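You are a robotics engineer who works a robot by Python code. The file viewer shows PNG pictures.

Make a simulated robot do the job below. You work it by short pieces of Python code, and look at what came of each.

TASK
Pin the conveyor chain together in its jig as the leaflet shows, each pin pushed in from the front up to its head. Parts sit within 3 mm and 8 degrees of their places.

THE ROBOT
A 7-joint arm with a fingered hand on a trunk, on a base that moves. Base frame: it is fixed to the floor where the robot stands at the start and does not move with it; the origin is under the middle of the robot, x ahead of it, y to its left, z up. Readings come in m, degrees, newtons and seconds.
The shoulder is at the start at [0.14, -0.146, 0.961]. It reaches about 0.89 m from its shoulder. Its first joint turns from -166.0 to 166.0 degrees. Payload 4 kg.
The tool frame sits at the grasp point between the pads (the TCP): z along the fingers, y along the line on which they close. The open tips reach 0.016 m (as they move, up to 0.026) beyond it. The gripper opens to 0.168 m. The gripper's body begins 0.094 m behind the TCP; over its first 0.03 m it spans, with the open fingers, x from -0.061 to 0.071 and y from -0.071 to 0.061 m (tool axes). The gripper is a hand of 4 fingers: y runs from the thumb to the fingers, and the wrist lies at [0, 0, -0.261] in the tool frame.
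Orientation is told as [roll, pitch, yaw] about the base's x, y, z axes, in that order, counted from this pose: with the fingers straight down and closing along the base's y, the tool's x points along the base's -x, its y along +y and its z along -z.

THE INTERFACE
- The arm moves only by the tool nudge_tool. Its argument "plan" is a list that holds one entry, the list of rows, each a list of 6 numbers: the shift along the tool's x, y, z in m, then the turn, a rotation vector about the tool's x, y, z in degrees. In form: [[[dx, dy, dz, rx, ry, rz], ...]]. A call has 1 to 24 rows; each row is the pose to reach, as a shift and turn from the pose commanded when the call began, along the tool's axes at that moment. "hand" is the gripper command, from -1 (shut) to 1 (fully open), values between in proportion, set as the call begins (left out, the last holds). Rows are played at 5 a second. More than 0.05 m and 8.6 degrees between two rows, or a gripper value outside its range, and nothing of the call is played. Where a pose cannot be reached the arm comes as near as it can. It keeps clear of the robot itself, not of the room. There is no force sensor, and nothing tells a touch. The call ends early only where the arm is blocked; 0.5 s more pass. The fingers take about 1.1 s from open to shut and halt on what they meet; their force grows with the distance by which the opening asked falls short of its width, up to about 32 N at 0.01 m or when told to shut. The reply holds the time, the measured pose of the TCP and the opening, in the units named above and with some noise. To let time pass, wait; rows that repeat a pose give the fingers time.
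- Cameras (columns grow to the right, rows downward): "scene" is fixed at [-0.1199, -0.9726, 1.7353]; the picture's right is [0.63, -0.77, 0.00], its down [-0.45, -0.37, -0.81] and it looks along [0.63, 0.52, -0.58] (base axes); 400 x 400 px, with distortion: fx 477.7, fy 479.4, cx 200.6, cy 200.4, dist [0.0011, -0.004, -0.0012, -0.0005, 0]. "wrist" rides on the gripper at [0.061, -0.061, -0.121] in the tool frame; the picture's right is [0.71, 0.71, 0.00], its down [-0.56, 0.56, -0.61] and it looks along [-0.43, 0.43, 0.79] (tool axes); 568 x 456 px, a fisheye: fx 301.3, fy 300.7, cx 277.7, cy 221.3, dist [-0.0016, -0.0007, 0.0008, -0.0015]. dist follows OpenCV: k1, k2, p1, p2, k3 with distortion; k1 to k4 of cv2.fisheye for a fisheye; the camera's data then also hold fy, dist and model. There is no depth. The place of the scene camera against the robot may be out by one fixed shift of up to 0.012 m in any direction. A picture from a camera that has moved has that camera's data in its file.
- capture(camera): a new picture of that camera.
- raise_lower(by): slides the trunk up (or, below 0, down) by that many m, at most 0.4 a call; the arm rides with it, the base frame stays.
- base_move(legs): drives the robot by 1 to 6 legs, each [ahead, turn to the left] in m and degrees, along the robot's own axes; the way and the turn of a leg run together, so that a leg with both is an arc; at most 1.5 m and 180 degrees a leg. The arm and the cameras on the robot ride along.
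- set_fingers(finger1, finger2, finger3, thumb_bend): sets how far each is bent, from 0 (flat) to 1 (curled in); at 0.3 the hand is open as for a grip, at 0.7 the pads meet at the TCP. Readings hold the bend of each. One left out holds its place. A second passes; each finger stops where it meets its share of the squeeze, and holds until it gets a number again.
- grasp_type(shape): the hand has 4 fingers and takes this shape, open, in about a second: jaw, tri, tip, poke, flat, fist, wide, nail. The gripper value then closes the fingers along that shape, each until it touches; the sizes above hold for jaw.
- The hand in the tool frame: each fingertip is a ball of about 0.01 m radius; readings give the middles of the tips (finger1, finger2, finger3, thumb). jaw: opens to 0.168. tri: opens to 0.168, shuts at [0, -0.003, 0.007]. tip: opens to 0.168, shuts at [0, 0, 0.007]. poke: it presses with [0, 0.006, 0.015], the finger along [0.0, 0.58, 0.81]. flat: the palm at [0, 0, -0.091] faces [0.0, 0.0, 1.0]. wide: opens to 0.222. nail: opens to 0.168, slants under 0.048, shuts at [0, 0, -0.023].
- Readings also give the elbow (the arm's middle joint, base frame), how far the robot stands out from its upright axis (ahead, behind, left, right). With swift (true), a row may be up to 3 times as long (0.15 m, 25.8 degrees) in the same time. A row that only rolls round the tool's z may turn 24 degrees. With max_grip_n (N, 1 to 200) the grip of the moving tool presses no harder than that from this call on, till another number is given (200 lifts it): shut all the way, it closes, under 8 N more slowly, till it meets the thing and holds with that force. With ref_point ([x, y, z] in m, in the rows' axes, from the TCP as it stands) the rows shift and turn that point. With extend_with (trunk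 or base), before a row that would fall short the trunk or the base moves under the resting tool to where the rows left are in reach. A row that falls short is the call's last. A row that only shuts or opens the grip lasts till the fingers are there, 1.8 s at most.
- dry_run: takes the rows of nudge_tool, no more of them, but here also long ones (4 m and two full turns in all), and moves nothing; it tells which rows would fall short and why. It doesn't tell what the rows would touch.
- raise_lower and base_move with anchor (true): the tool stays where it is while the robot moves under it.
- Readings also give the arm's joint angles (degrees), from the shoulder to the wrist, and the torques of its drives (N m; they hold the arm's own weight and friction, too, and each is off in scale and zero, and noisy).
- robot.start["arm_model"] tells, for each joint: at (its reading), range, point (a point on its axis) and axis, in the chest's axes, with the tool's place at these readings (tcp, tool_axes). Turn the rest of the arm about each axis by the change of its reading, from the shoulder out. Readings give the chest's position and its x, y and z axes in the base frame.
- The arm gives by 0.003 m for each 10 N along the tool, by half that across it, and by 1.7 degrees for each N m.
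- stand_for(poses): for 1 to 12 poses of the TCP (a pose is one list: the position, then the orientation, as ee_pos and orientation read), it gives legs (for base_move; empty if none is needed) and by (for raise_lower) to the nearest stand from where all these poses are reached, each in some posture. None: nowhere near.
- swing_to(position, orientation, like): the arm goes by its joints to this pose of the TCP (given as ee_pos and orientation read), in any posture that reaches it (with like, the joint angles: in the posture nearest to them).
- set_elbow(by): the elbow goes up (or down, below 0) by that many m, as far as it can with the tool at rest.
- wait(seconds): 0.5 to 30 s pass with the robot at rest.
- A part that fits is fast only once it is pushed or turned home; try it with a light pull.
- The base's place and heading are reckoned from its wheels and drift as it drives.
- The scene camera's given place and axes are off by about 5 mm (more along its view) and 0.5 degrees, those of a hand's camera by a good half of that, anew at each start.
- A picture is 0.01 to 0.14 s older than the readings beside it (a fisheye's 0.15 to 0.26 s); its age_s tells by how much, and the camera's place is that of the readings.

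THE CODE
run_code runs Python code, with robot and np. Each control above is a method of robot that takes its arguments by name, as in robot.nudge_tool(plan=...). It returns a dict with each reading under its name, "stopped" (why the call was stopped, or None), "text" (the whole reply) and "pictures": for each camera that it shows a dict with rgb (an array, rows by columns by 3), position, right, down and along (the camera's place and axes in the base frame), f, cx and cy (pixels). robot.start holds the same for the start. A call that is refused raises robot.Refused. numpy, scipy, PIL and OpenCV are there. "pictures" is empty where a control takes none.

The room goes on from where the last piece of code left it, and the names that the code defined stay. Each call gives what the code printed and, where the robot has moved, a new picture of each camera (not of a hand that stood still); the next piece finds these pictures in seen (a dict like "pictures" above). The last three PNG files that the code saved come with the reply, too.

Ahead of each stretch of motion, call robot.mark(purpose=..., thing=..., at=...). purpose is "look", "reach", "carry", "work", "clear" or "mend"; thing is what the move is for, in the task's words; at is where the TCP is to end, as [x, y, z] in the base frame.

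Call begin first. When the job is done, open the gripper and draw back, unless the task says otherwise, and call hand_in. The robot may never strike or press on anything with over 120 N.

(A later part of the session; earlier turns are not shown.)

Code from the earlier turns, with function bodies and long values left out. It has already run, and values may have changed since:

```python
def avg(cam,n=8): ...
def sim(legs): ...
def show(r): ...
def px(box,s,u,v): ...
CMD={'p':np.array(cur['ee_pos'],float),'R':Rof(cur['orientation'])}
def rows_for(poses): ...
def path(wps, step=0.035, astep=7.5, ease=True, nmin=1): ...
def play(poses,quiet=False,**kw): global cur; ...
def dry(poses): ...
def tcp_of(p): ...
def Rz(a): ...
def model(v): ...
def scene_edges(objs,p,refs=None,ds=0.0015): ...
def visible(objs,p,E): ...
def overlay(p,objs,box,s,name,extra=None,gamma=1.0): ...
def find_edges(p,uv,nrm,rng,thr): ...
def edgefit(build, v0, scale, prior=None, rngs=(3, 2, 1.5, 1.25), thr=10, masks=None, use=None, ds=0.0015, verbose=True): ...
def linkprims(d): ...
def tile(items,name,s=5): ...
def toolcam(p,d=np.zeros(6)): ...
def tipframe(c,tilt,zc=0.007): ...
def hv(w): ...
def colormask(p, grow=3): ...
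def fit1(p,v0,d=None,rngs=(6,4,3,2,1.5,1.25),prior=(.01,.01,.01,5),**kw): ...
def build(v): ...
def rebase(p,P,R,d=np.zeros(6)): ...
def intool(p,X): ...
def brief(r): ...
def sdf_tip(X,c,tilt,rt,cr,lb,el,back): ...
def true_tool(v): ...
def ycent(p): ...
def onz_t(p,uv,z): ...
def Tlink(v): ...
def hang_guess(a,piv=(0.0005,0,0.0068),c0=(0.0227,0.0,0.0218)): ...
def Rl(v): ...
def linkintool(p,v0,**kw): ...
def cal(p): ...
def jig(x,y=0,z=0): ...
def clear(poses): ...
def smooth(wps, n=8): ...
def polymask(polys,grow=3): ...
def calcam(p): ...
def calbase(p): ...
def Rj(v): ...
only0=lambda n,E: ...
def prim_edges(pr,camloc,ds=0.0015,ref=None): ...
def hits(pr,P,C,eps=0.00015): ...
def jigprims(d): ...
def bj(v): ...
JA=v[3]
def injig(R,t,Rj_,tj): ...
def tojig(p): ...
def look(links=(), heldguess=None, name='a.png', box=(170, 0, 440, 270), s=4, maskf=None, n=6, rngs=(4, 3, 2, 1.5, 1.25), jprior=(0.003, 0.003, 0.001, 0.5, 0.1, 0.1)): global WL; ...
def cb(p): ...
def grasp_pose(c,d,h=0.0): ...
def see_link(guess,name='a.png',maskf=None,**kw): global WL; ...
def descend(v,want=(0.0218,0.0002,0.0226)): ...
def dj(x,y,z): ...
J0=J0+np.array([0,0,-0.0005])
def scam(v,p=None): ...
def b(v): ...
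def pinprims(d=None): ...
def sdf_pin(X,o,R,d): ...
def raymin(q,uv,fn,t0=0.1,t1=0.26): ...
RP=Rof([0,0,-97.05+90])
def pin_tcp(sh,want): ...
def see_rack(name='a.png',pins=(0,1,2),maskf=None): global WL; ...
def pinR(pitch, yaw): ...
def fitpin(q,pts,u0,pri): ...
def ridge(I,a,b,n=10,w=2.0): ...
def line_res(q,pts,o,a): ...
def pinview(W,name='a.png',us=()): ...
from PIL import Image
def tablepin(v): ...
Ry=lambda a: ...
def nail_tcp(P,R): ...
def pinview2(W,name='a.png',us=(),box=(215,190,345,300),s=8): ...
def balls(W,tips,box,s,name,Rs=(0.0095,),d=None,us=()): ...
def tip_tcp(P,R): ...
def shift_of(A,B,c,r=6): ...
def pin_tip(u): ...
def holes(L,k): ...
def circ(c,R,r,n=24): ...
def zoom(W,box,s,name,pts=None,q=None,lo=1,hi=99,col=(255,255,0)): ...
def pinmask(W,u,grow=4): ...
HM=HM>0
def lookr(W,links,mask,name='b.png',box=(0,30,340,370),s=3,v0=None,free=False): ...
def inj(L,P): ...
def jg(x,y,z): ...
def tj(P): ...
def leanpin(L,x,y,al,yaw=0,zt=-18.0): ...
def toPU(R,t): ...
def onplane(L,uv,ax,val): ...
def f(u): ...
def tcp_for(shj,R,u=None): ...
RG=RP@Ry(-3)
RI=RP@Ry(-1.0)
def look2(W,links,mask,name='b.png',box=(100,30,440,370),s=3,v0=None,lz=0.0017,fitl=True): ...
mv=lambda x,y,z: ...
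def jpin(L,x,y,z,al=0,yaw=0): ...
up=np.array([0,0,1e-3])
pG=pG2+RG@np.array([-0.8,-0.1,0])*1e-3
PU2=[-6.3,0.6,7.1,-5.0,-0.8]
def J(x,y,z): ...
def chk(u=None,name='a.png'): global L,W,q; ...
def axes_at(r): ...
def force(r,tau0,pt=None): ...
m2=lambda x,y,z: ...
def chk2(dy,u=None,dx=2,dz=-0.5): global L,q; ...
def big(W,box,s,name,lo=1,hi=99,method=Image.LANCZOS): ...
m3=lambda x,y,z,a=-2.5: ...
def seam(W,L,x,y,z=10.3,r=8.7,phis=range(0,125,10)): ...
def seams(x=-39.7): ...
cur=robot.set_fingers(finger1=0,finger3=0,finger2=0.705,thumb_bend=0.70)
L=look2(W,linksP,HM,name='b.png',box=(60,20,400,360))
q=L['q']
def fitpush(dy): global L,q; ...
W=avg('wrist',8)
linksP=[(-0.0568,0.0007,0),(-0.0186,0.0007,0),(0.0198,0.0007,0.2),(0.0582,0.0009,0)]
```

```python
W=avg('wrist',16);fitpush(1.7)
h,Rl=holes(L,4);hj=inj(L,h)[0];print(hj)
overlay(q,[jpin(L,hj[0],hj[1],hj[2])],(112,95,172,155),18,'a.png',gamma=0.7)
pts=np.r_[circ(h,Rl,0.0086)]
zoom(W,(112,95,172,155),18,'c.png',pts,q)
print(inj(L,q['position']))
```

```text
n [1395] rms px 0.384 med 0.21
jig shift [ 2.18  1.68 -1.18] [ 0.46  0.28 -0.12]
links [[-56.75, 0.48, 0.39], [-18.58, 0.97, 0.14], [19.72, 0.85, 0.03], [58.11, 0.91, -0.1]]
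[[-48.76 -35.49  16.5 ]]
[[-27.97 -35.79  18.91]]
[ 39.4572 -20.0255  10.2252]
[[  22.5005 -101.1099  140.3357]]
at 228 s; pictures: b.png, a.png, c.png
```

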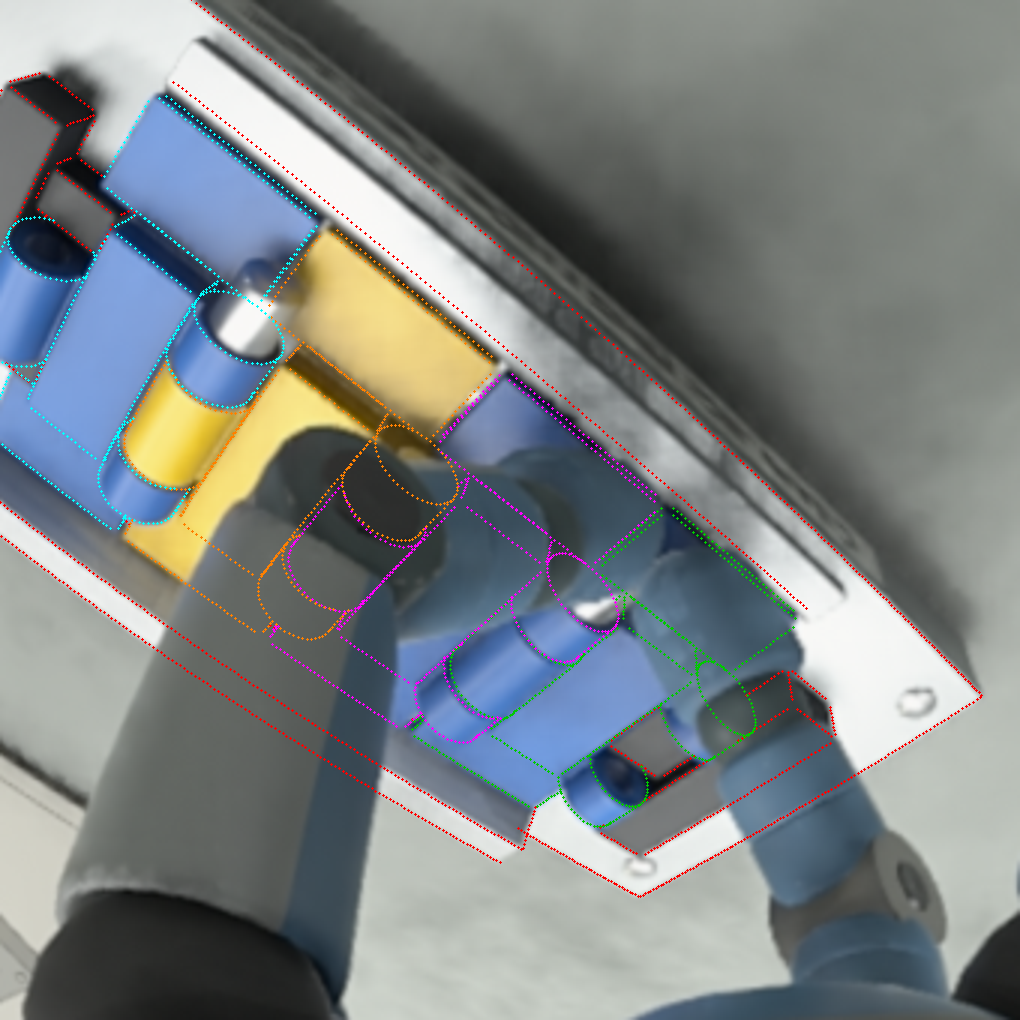

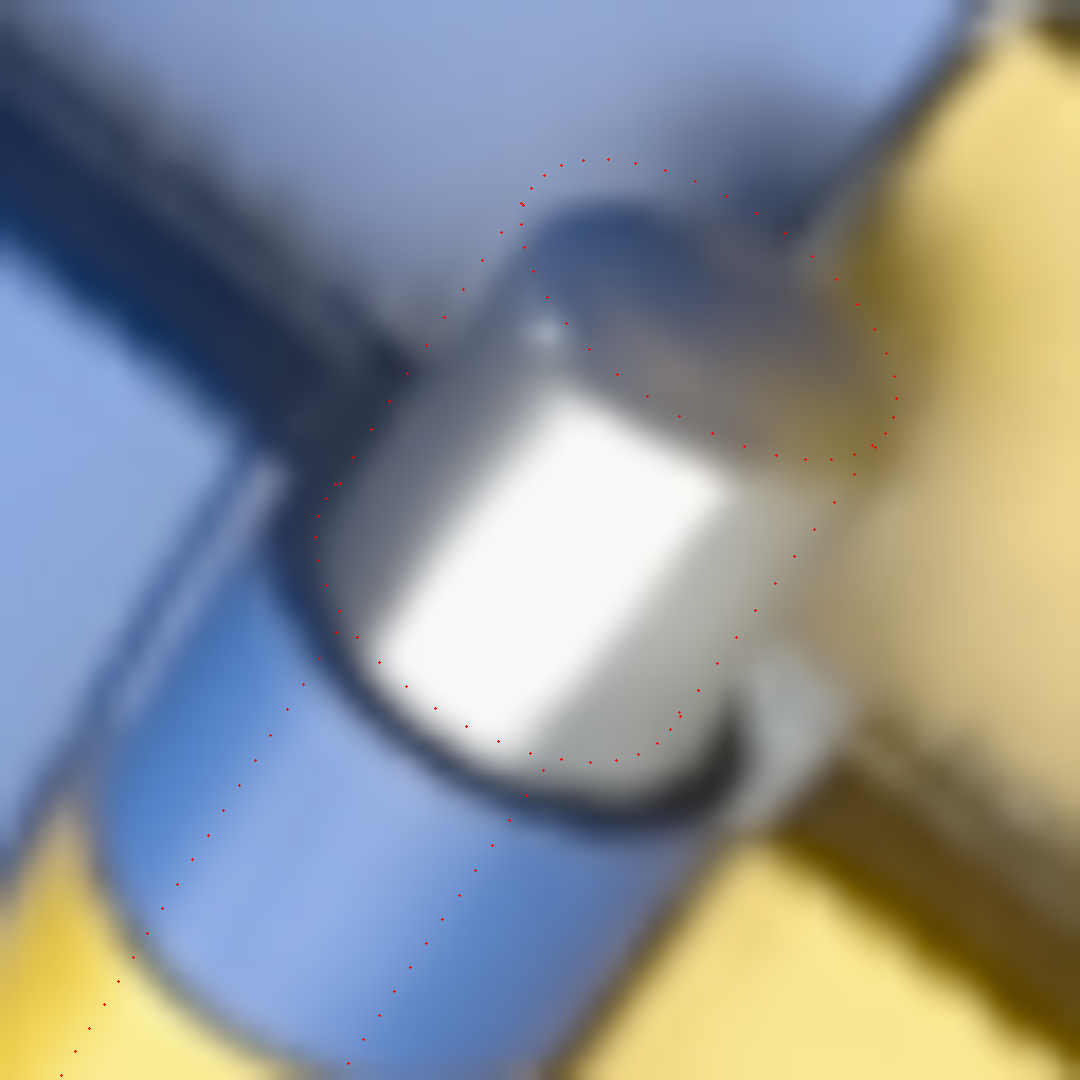

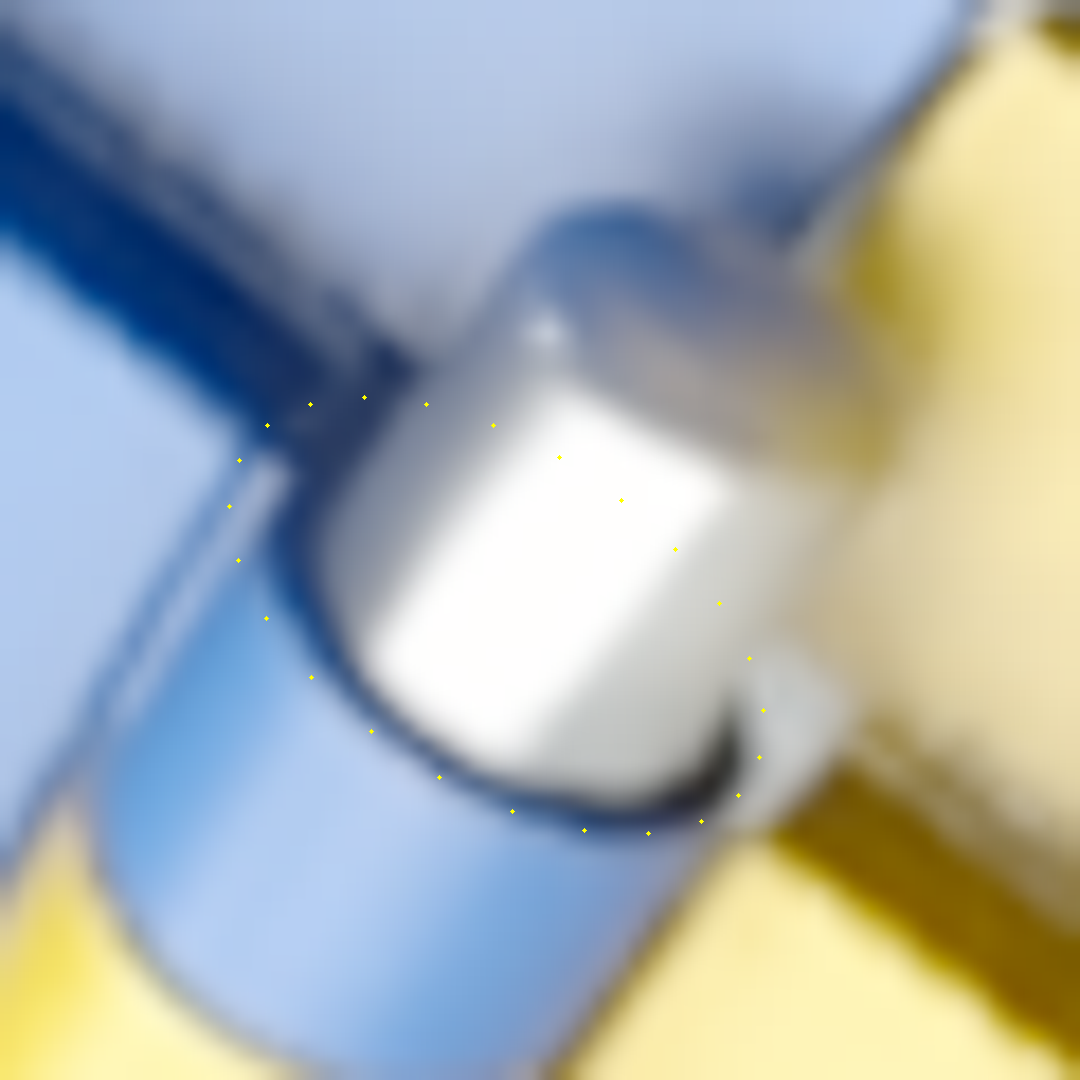

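```python
play([m3(2.8,43.8,0.7,-1)]*4,hand=hv(0.002),quiet=True);brief(cur)
print(force(cur,[0.3,0.4,-12.0,-4.8,0.05,0,0.04]),cur['bend'])
W=avg('wrist',8);fitpush(3.2)
overlay(q,[],(190,160,330,300),8,'a.png',gamma=0.7)
```

```text
z 0.8947 cmd 0.8921 tau [-11.46, -5.65, -0.4, -0.92] tips [0.0001, 0.0087, 0.0071] [0.0005, -0.0092, 0.0051] w 0.0019
Jv(jig) [[0.432, -0.142, -0.001], [0.294, -0.235, -0.001], [-0.135, -0.164, -0.377], [-0.277, -0.339, -0.238], [0.205, -0.164, -0.003], [-0.167, -0.209, -0.005], [-0.0, -0.0, -0.0]]
d [-0.53 -0.74  0.54 -0.85 -0.45 -0.92  0.05] fit [-0.2  -0.67  0.46 -0.77 -0.45 -0.93 -0.  ]
[-0.8117 -3.8607  3.1818] [0.08, 0.7, 0.1, 0.69]
n [1403] rms px 0.376 med 0.198
jig shift [ 2.35  1.43 -2.41] [ 0.44  0.27 -0.09]
links [[-56.69, 0.42, 0.63], [-18.57, 1.11, 0.2], [19.77, 0.83, -0.04], [58.14, 0.86, -0.15]]
[[-46.81 -35.37  17.53]]
[[-28.93 -35.85  19.61]]
at 229 s; pictures: scene, wrist, b.png, a.png
```

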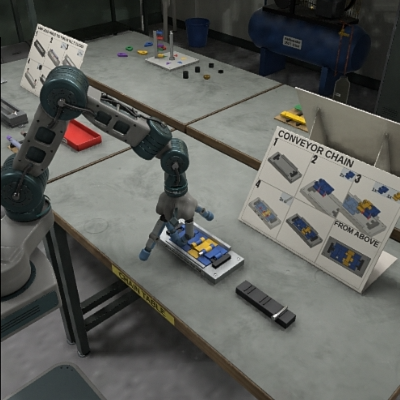

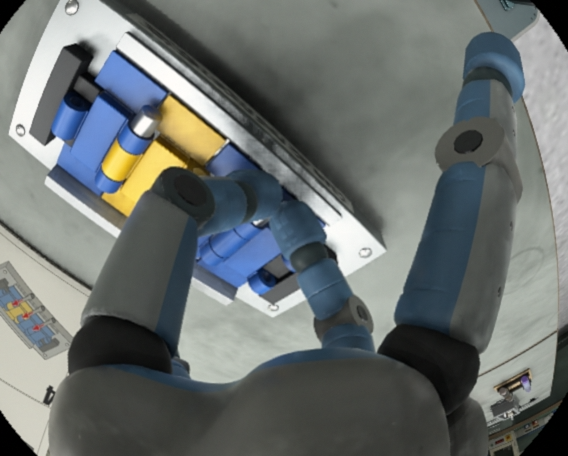

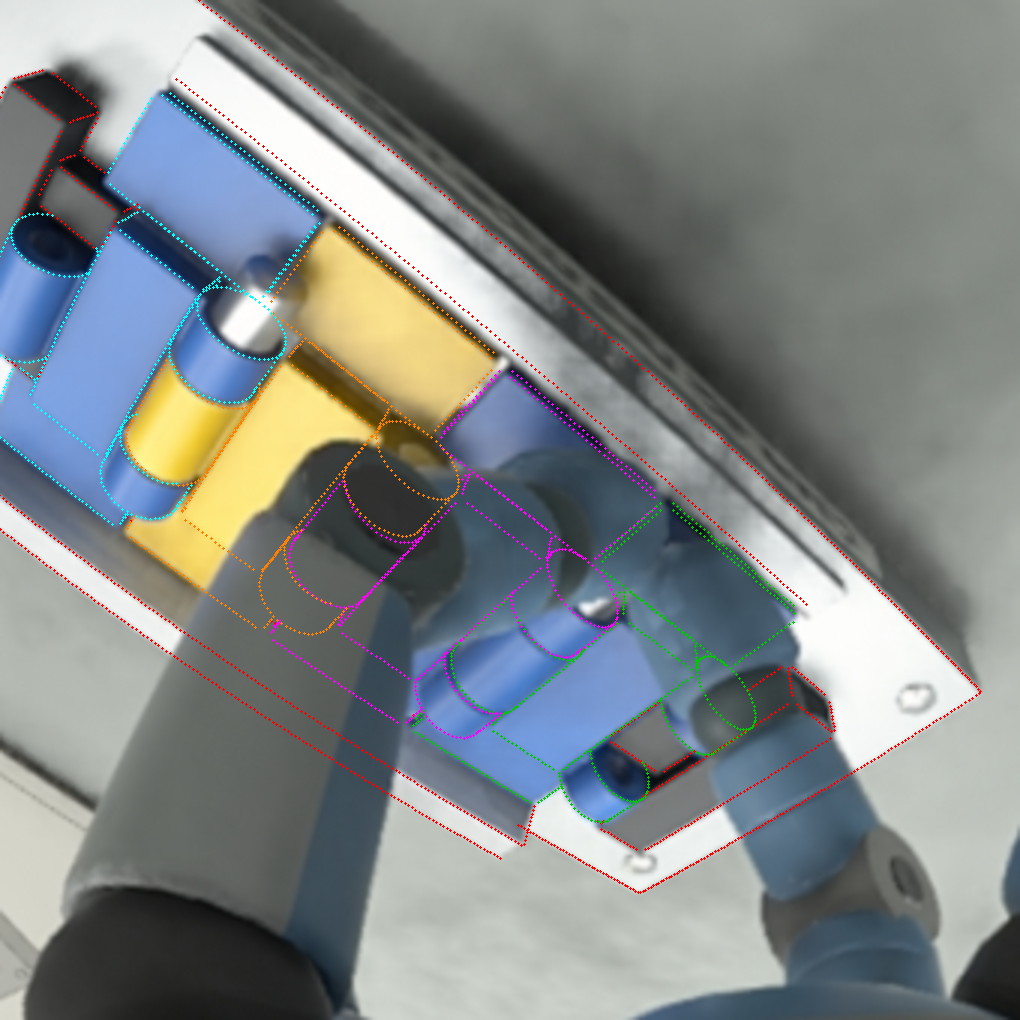

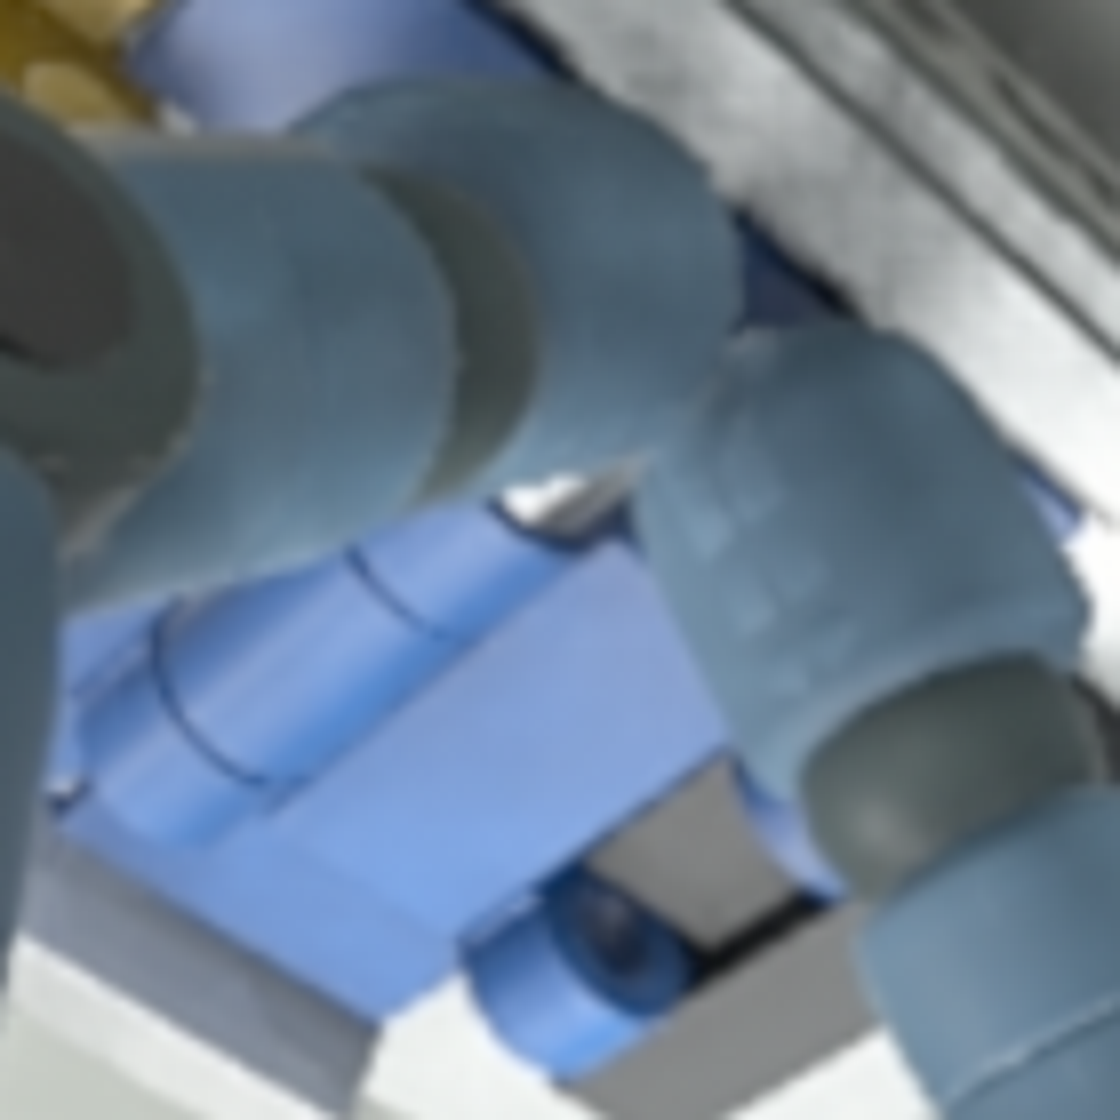

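```python
pG3=pG+RG@np.array([0.3,-50.2,0])*1e-3;pG3[2]=0.8797
c=tj(CMD['p']);print(c,tj(pG3))
wp=[(jg(c[0],c[1]-4.5,c[2]+4),RI),(jg(c[0]+4,-50,48),RI),(jg(285,-52,48),RG),(pG3+12*up,RG)]
ps=path([wp[0]],step=0.004,ease=False)
c0=dict(CMD);CMD['p'],CMD['R']=wp[0][0].copy(),wp[0][1]
ps2=path(smooth(wp[1:]),step=0.035)
CMD.update(c0)
ps=ps+ps2+[ps2[-1]]*2
for p,R in ps: print(tj(p).round(1))
dry(ps);print(clear(ps))
if clear(ps)>0.04:
    robot.mark(purpose='clear',thing='pin',at=[float(x) for x in ps[3][0]])
    play(ps[:4],hand=hv(0.028),quiet=True)
    W1=avg('wrist',6);C1=dict(CMD)
    robot.mark(purpose='reach',thing='pin',at=[float(x) for x in pG3])
    play(ps[4:]);brief(cur)
    Image.fromarray(np.clip(W1['rgb'],0,255).astype(np.uint8)).resize((1136,912),Image.BICUBIC).save('b.png')
    sh=see_rack('a.png',pins=(2,))
```

```text
[-37.5117 -33.6979  23.3125] [311.194  -44.9519  10.8974]
[-37.5 -35.9  25.3]
[-37.5 -38.2  27.3]
[-30.9 -45.3  39.6]
[  1.5 -48.6  45.1]
[ 34.8 -49.7  46.8]
[ 68.  -50.4  47.6]
[101.3 -50.8  48. ]
[134.6 -51.1  48. ]
[167.9 -51.2  47.8]
[201.2 -51.2  47.1]
[234.4 -51.   45.8]
[267.6 -50.4  43. ]
[299.2 -48.1  34. ]
[311.2 -45.   22.9]
[311.2 -45.   22.9]
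[311.2 -45.   22.9]
every row is in reach
fingertips at the last pose, as now bent (base frame): [[0.45, -0.621, 0.896], [0.571, -0.626, 0.886], [0.686, -0.651, 0.906], [0.569, -0.645, 0.888]]
0.096
{'stopped': None, 'clock': 232.8, 'ee_pos': [0.5699, -0.6372, 0.8927], 'orientation': [0.2, -2.9, -6.9], 'grip_width': 0.028, 'bend': [0.05, 0.63, 0.05, 0.63], 'fingertips': [[0.1231, 0.0002, -0.0127], [-0.0008, 0.0248, 0.0071], [-0.1245, 0.0, -0.0116], [-0.0004, -0.0228, 0.0068]], 'joint angles': [14.6, 47.5, 54.1, 57.1, -6.8, 67.5, -146.0], 'joint torques': [-0.19, 0.59, -17.47, -5.66, 0.06, -0.12, 0.08], 'robot x, y, heading': [0.1517, -0.0901, -7.2], 'chest position': [0.1542, -0.0899, 1.0996], 'trunk travel left (down, up)': [-0.584, 0.006]}
cmd [ 0.5676 -0.6381  0.8917] [-0.   -3.   -7.05] err mm [2.3 0.9 1. ]
z 0.8927 cmd 0.8917 tau [-17.47, -5.66, 0.06, -0.12] tips [-0.0008, 0.0248, 0.0071] [-0.0004, -0.0228, 0.0068] w 0.028
n [201] rms px 0.135 med 0.059
rack shift [ 2.2   0.31 -0.59] [-0.09  0.08 -0.19]
shoulders in tool [[-5.63  0.01 18.35]]
at 233 s; pictures: scene, wrist, b.png, a.png
```

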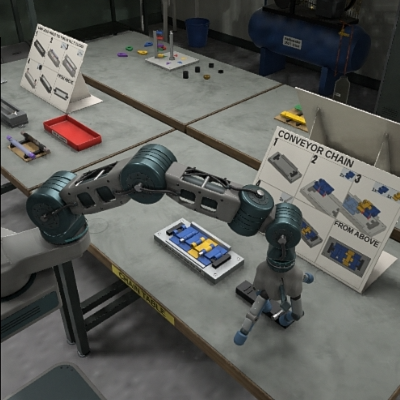

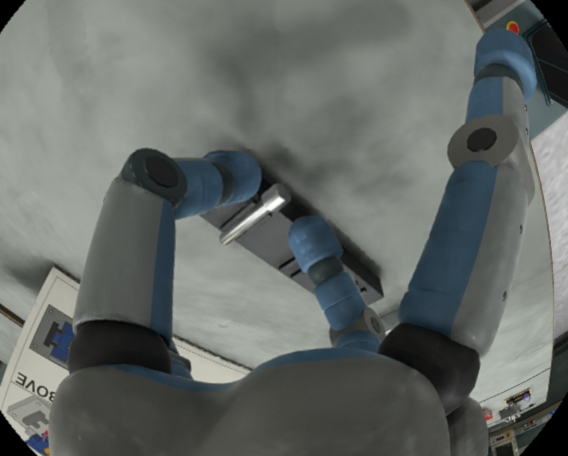

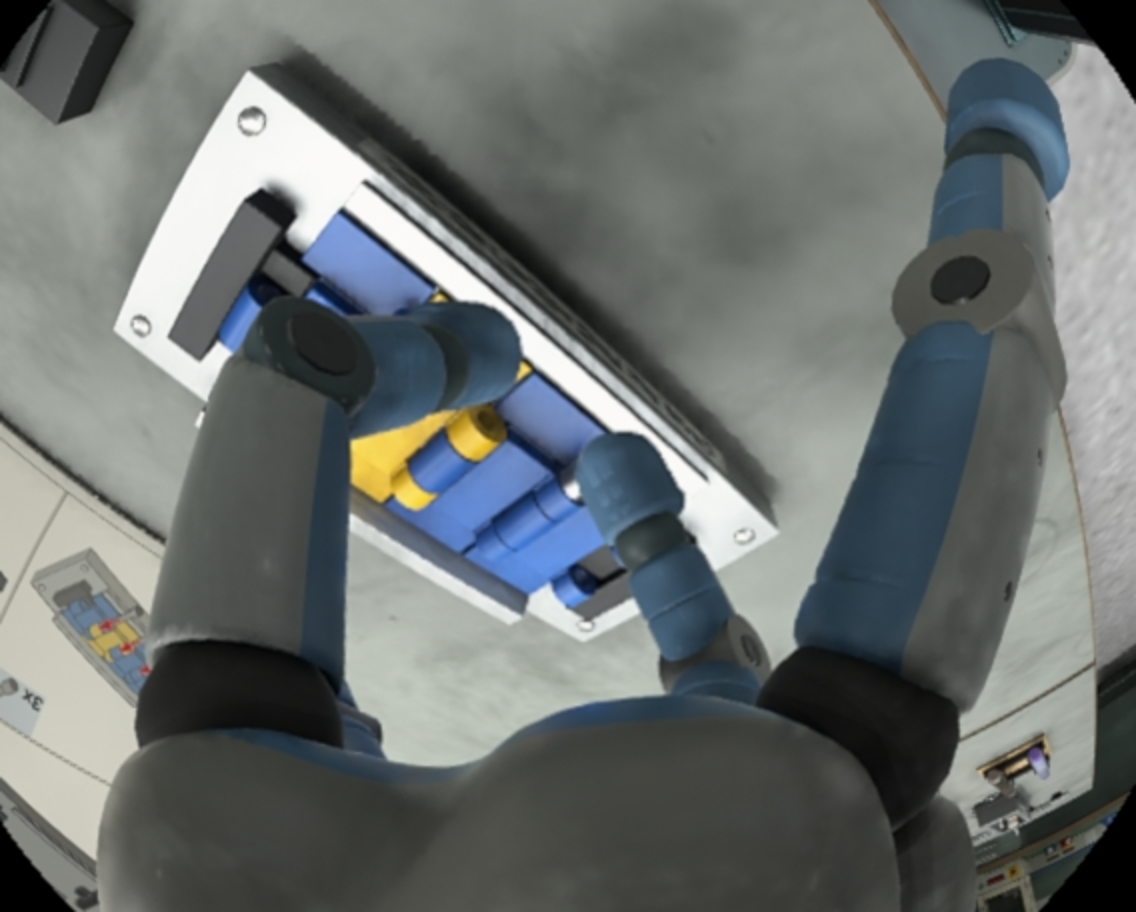

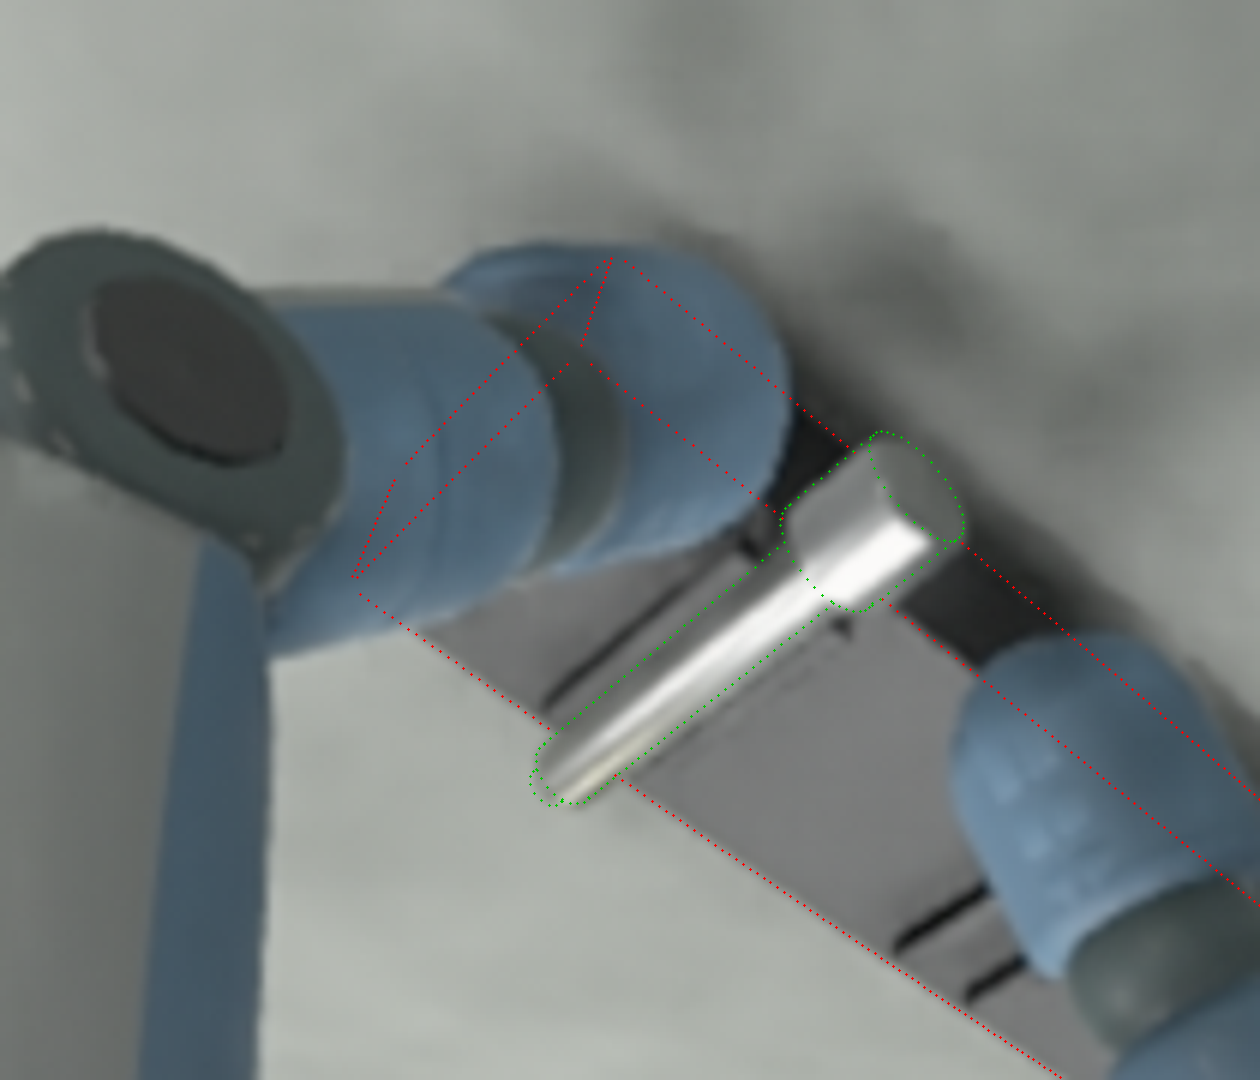

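```python
pG=pG3+RG@np.array([0.3,-0.1,0])*1e-3;pG[2]=0.8797
robot.mark(purpose='reach',thing='pin',at=[float(x) for x in pG])
play(path([(pG,RG)],step=0.005)+[(pG,RG)]*2,quiet=True);brief(cur)
sh=see_rack('a.png',pins=(2,))
pinview(WL,'b.png',[[-6.1,0.9,7.9,-3,0]])
```

```text
z 0.8811 cmd 0.8797 tau [-17.66, -5.64, 0.05, -0.06] tips [-0.0008, 0.0248, 0.0071] [-0.0004, -0.0228, 0.0068] w 0.028
n [207] rms px 0.151 med 0.092
rack shift [ 0.95  0.33 -1.5 ] [-0.05  0.21 -0.36]
shoulders in tool [[-6.54  1.34  7.48]]
at 234 s; pictures: scene, wrist, a.png, b.png
```

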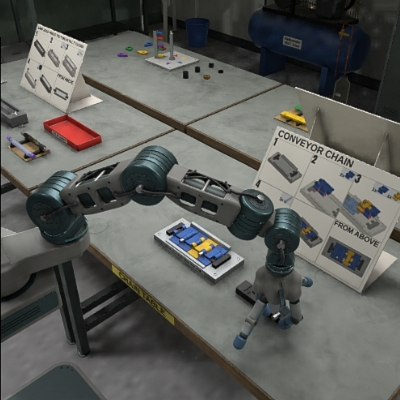

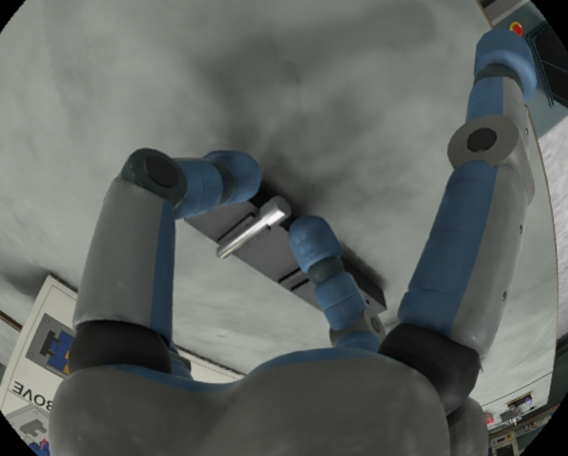

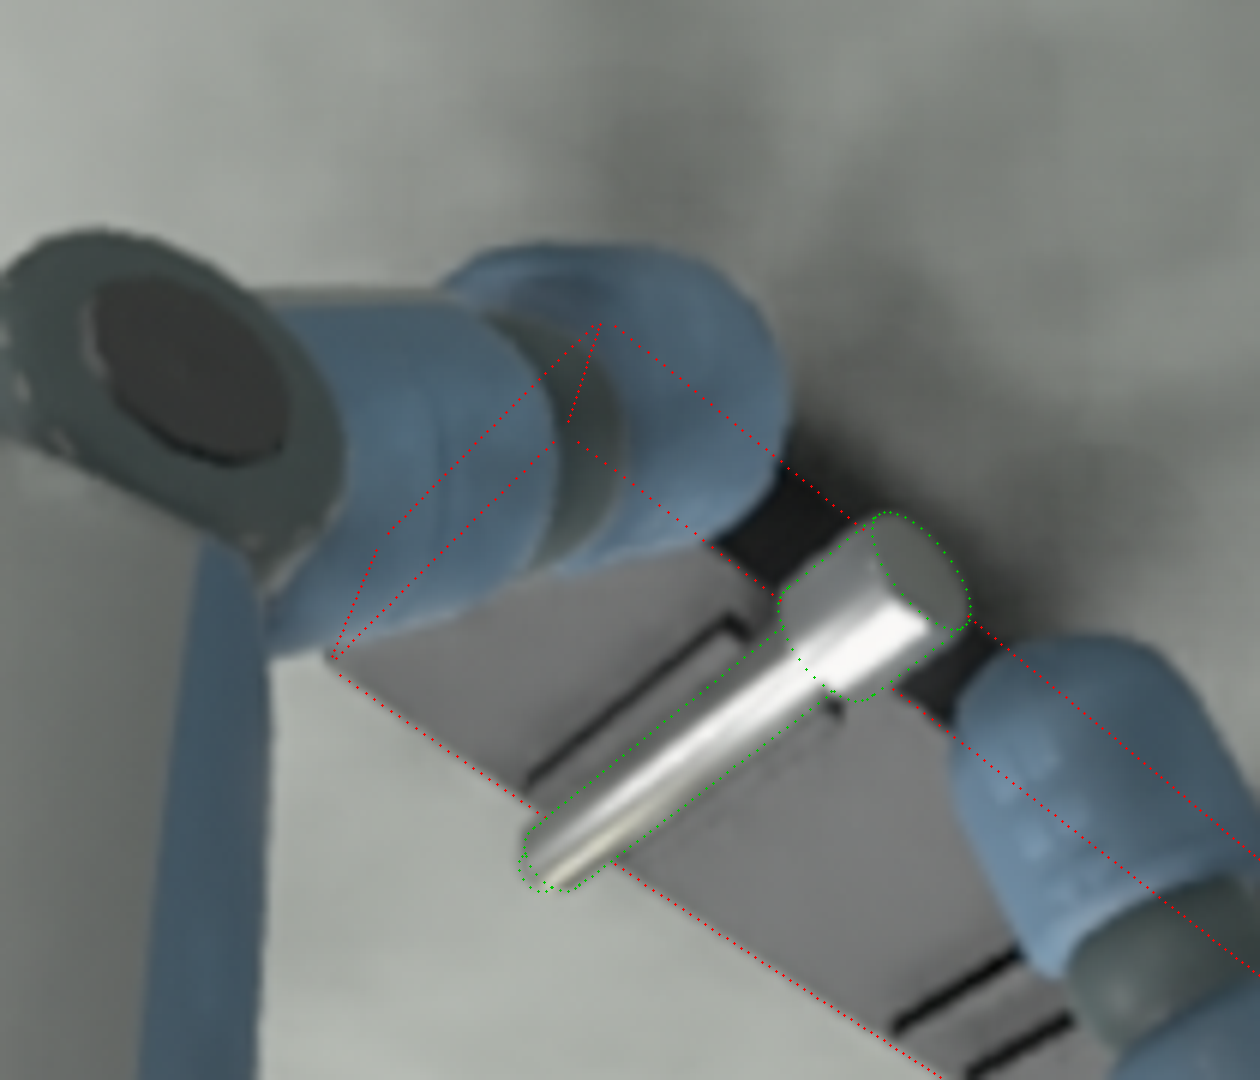

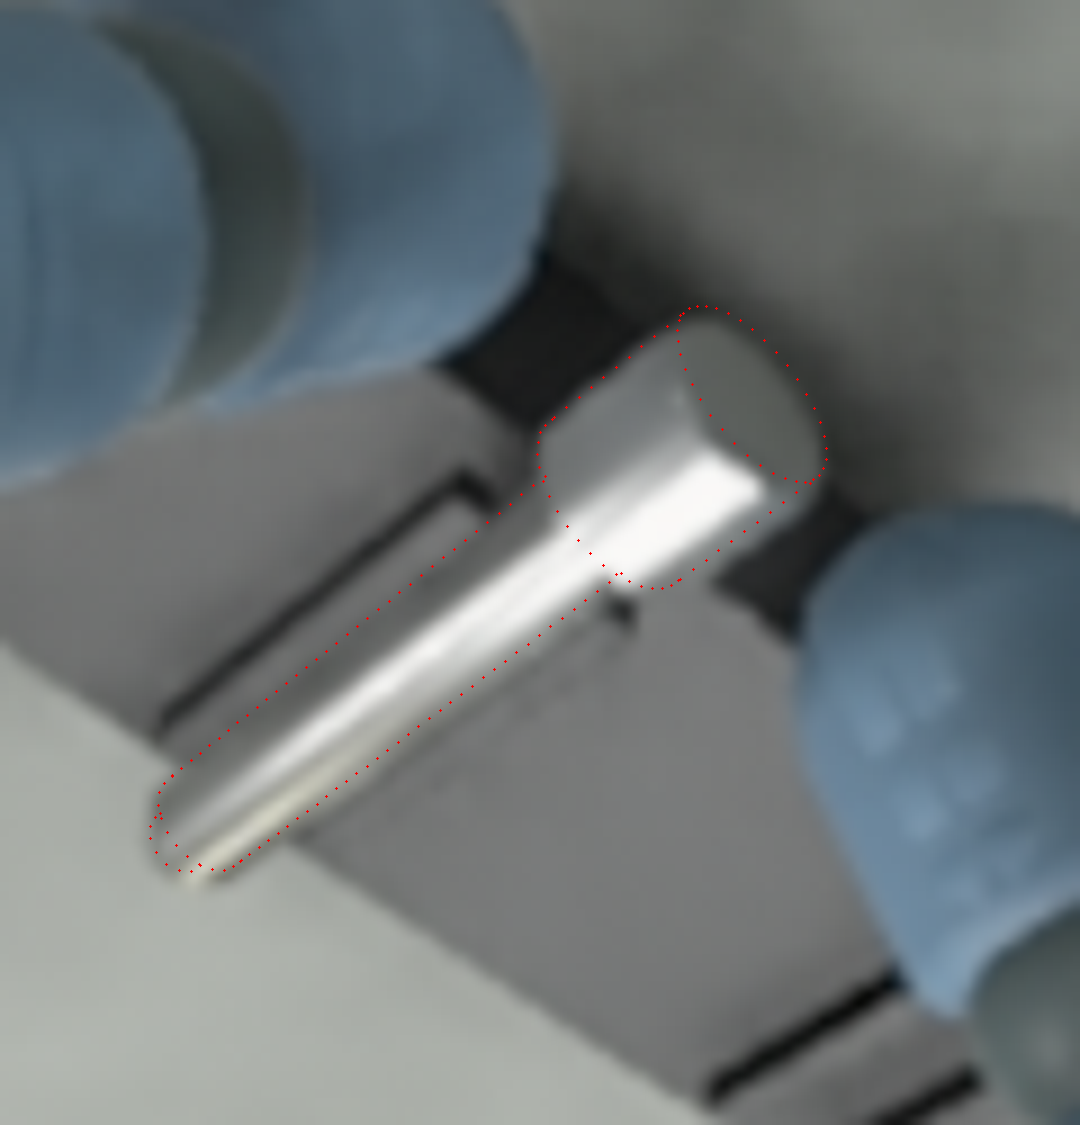

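```python
play([(pG,RG)]*4,hand=hv(0.002),max_grip_n=20,quiet=True);brief(cur);print(cur['bend'])
W=avg('wrist',4);pinview(W,'a.png',[PU2])
```

```text
z 0.8811 cmd 0.8797 tau [-17.25, -5.9, 0.05, -0.11] tips [-0.0004, 0.0139, 0.0064] [0.0006, -0.011, 0.0064] w 0.0076
[0.08, 0.68, 0.07, 0.68]
at 235 s; pictures: scene, wrist, a.png
```

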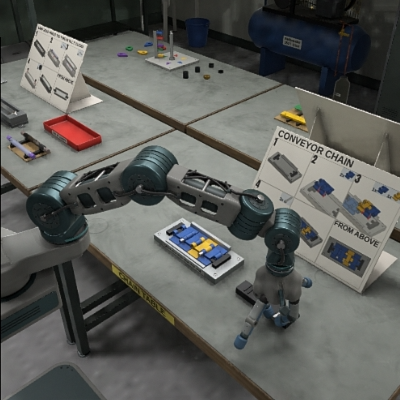

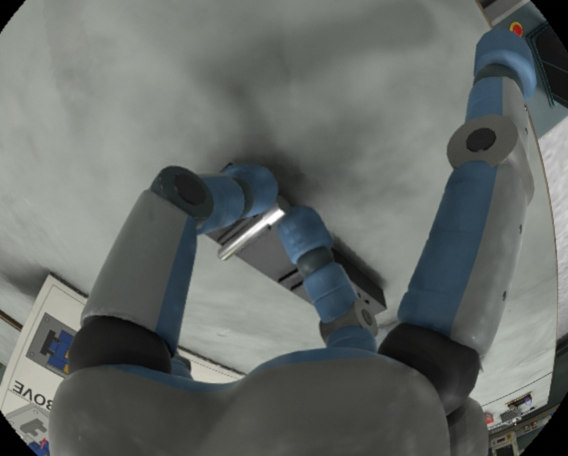

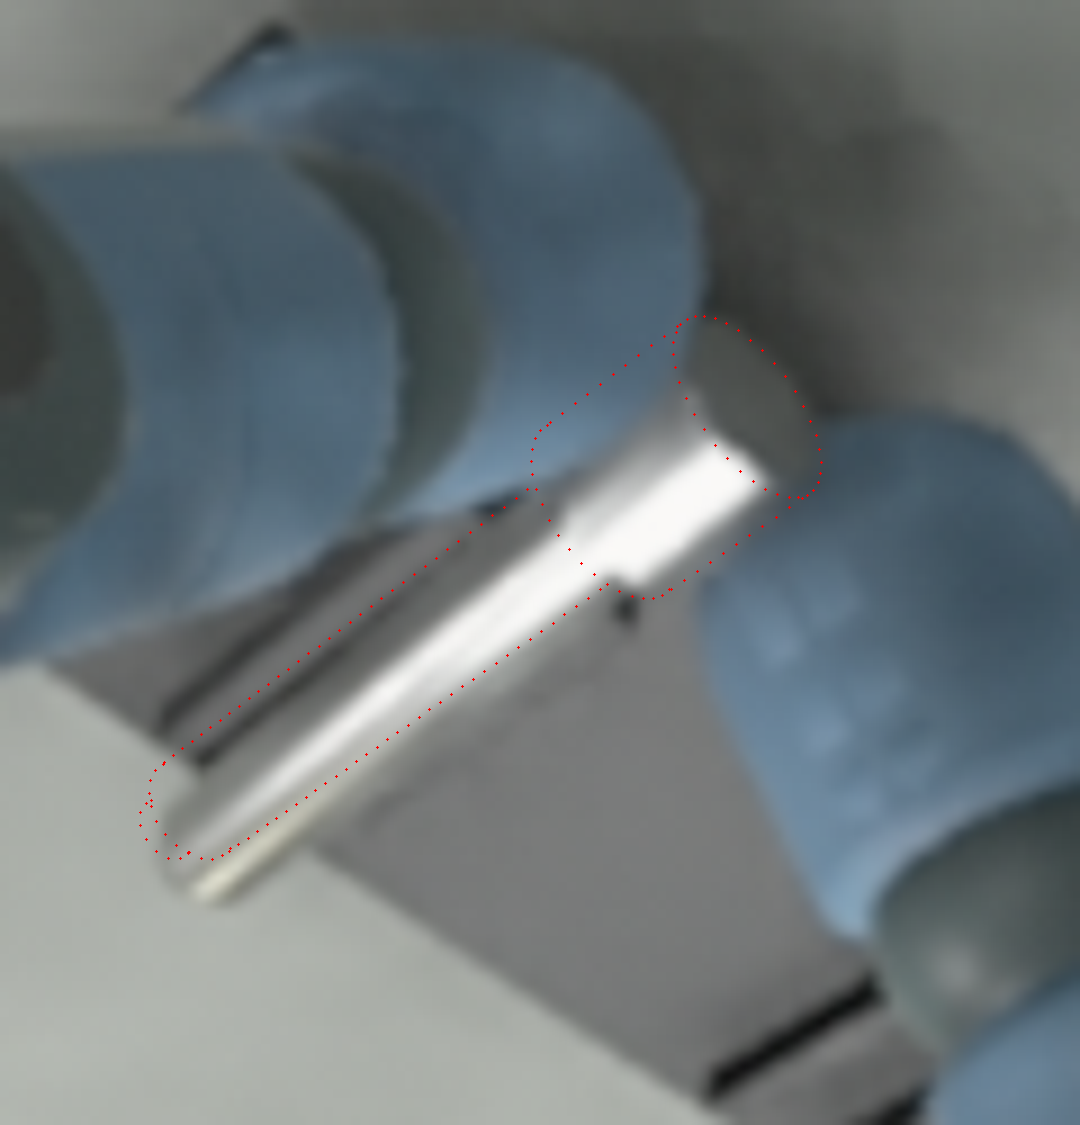

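```python
robot.mark(purpose='carry',thing='pin',at=[float(x) for x in pG+18*up])
cur=robot.set_fingers(finger1=0,finger3=0);brief(cur)
play(path([(pG+18*up,RG)],step=0.008)+[(pG+18*up,RG)]*1,quiet=True);brief(cur);print(cur['bend'])
W=avg('wrist',12);WH3=W;pinview(W,'a.png',[PU2])
SH3=avg('scene',16);CH3=dict(CMD)
zoom(SH3,(235,270,315,340),14,'b.png')
```

```text
z 0.8811 cmd 0.8797 tau [-17.58, -6.07, 0.04, -0.1] tips [-0.0001, 0.0138, 0.0054] [0.0, -0.0119, 0.0067] w 0.1142
z 0.8992 cmd 0.8977 tau [-16.95, -5.95, -0.04, 0.02] tips [-0.0001, 0.0129, 0.007] [0.0, -0.0119, 0.0067] w 0.1147
[0.0, 0.68, 0.04, 0.68]
at 238 s; pictures: scene, wrist, a.png, b.png
```

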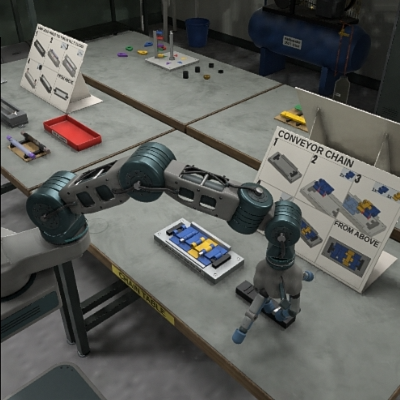

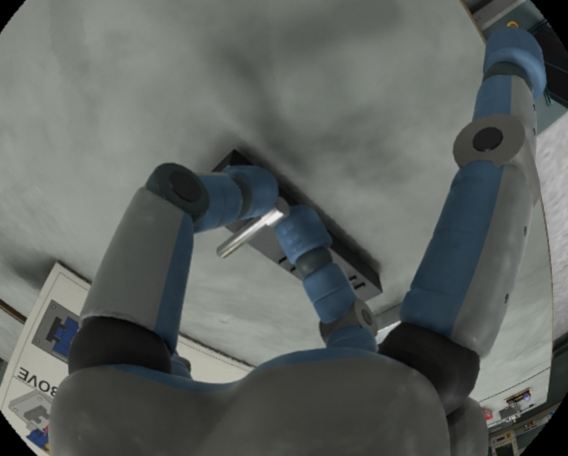

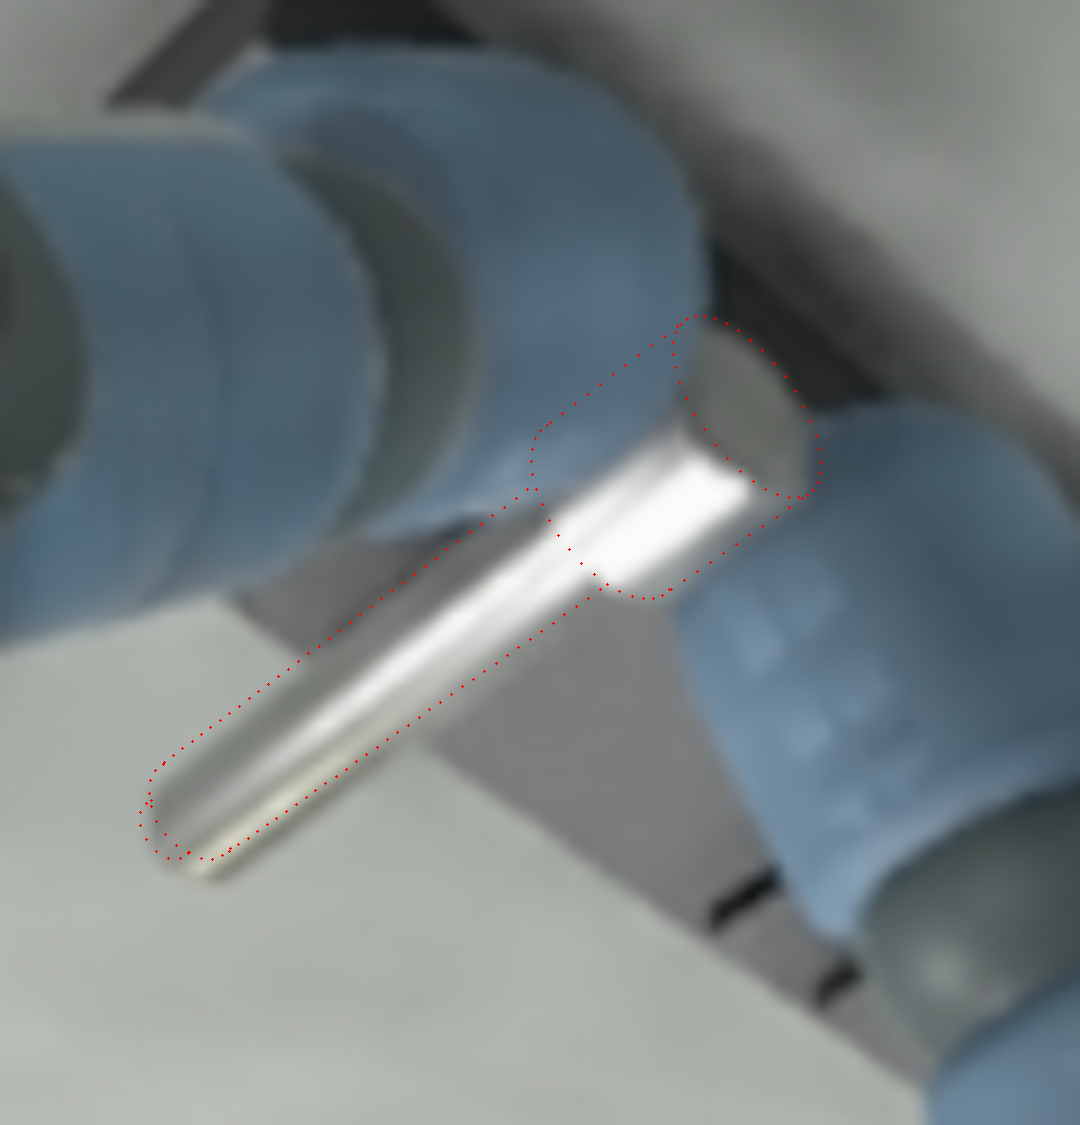

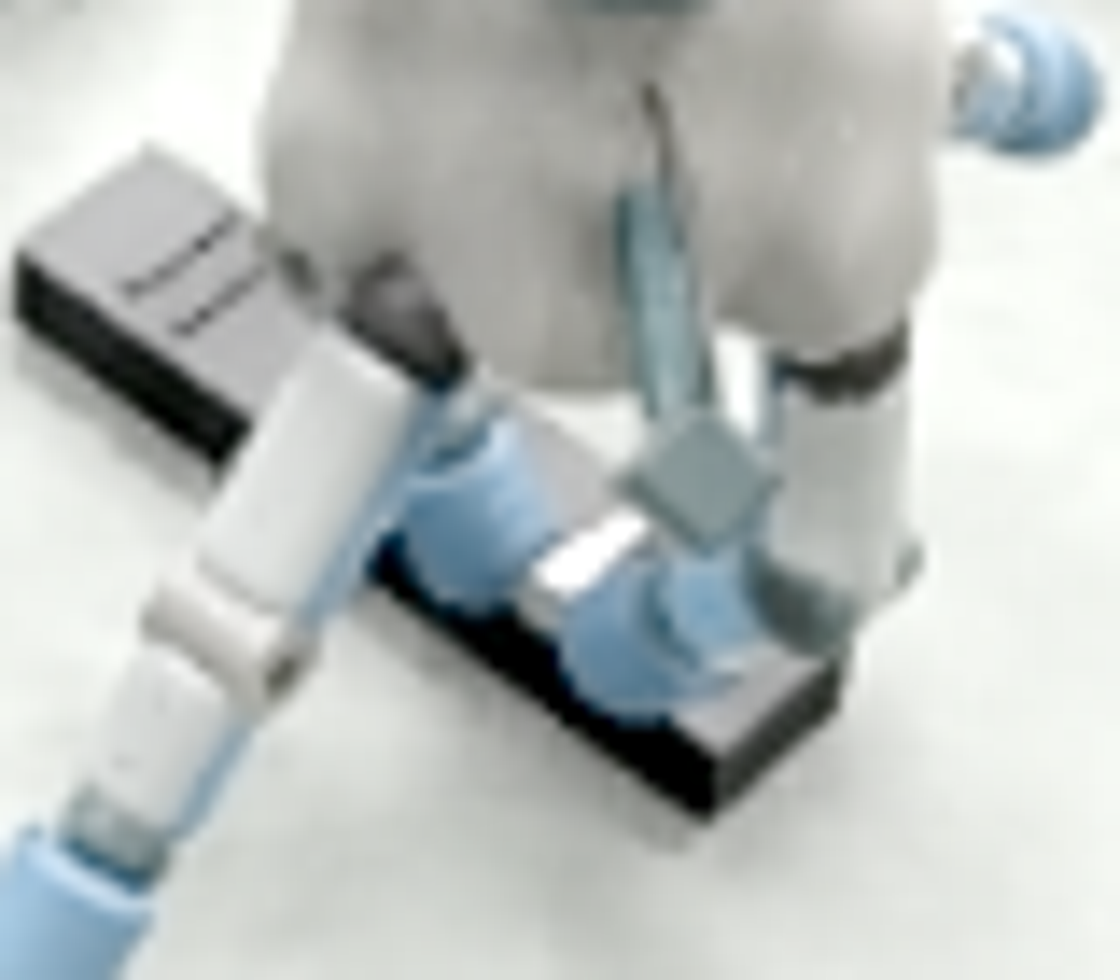

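```python
PU3=[-6.4,1.3,7.1,-4.45,-0.65]
pinview(WH3,'a.png',[PU3])
R3=lambda a:Rz(0.9)@RP@Ry(a)
RK=R3(2.8)
tgt=jg(0.6,-29,11.6)-RK@pin_tip(PU3)*1e-3
print(tj(tgt),tj(tgt+RK@np.array(PU3[:3])*1e-3))
wp=[(jg(240,-76,37),R3(0)),(jg(80,-85,38),RK),(jg(12,-85,34),RK),(tgt,RK)]
ps=path(smooth(wp),step=0.03);ps+= [ps[-1]]*2
for p,R in ps: print(tj(p).round(1),tj(p+R@pin_tip(PU3)*1e-3).round(1),tj(p+R@np.array(cur['fingertips'][2])).round(1))
dry(ps);print(clear(ps))
```

```text
[  2.4156 -76.6796  24.3044] [  0.9904 -70.6624  16.9002]
[298.  -51.   30.4] [296.8  -2.3  22.1] [296.5  72.9  48.6]
[271.3 -61.9  33.3] [269.9 -13.5  24.1] [269.   62.2  49.1]
[243.7 -70.3  35.4] [241.9 -22.   25.4] [240.7  54.1  49.2]
[215.1 -75.4  36.6] [213.3 -27.2  26. ] [212.   49.1  48.8]
[186.3 -78.7  37.2] [184.5 -30.6  26.1] [183.1  46.   48.1]
[157.4 -80.6  37.5] [155.5 -32.7  25.9] [154.2  44.1  47.3]
[128.4 -82.2  37.6] [126.6 -34.3  25.6] [125.2  42.6  46.2]
[ 99.4 -83.6  37.5] [ 97.6 -35.8  24.9] [96.2 41.4 44.7]
[ 70.4 -84.6  37. ] [ 68.6 -36.9  24.3] [67.2 40.3 43.8]
[ 41.4 -85.   35.7] [ 39.6 -37.3  23. ] [38.2 39.9 42.5]
[ 12.8 -82.9  31.8] [ 11.  -35.2  19.1] [ 9.6 42.  38.6]
[  2.4 -76.7  24.3] [  0.6 -29.   11.6] [-0.8 48.3 31.1]
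[  2.4 -76.7  24.3] [  0.6 -29.   11.6] [-0.8 48.3 31.1]
[  2.4 -76.7  24.3] [  0.6 -29.   11.6] [-0.8 48.3 31.1]
every row is in reach
fingertips at the last pose, as now bent (base frame): [[0.452, -0.313, 0.916], [0.578, -0.313, 0.888], [0.701, -0.339, 0.902], [0.576, -0.338, 0.888]]
0.113
at 238 s; pictures: scene, wrist, a.png
```

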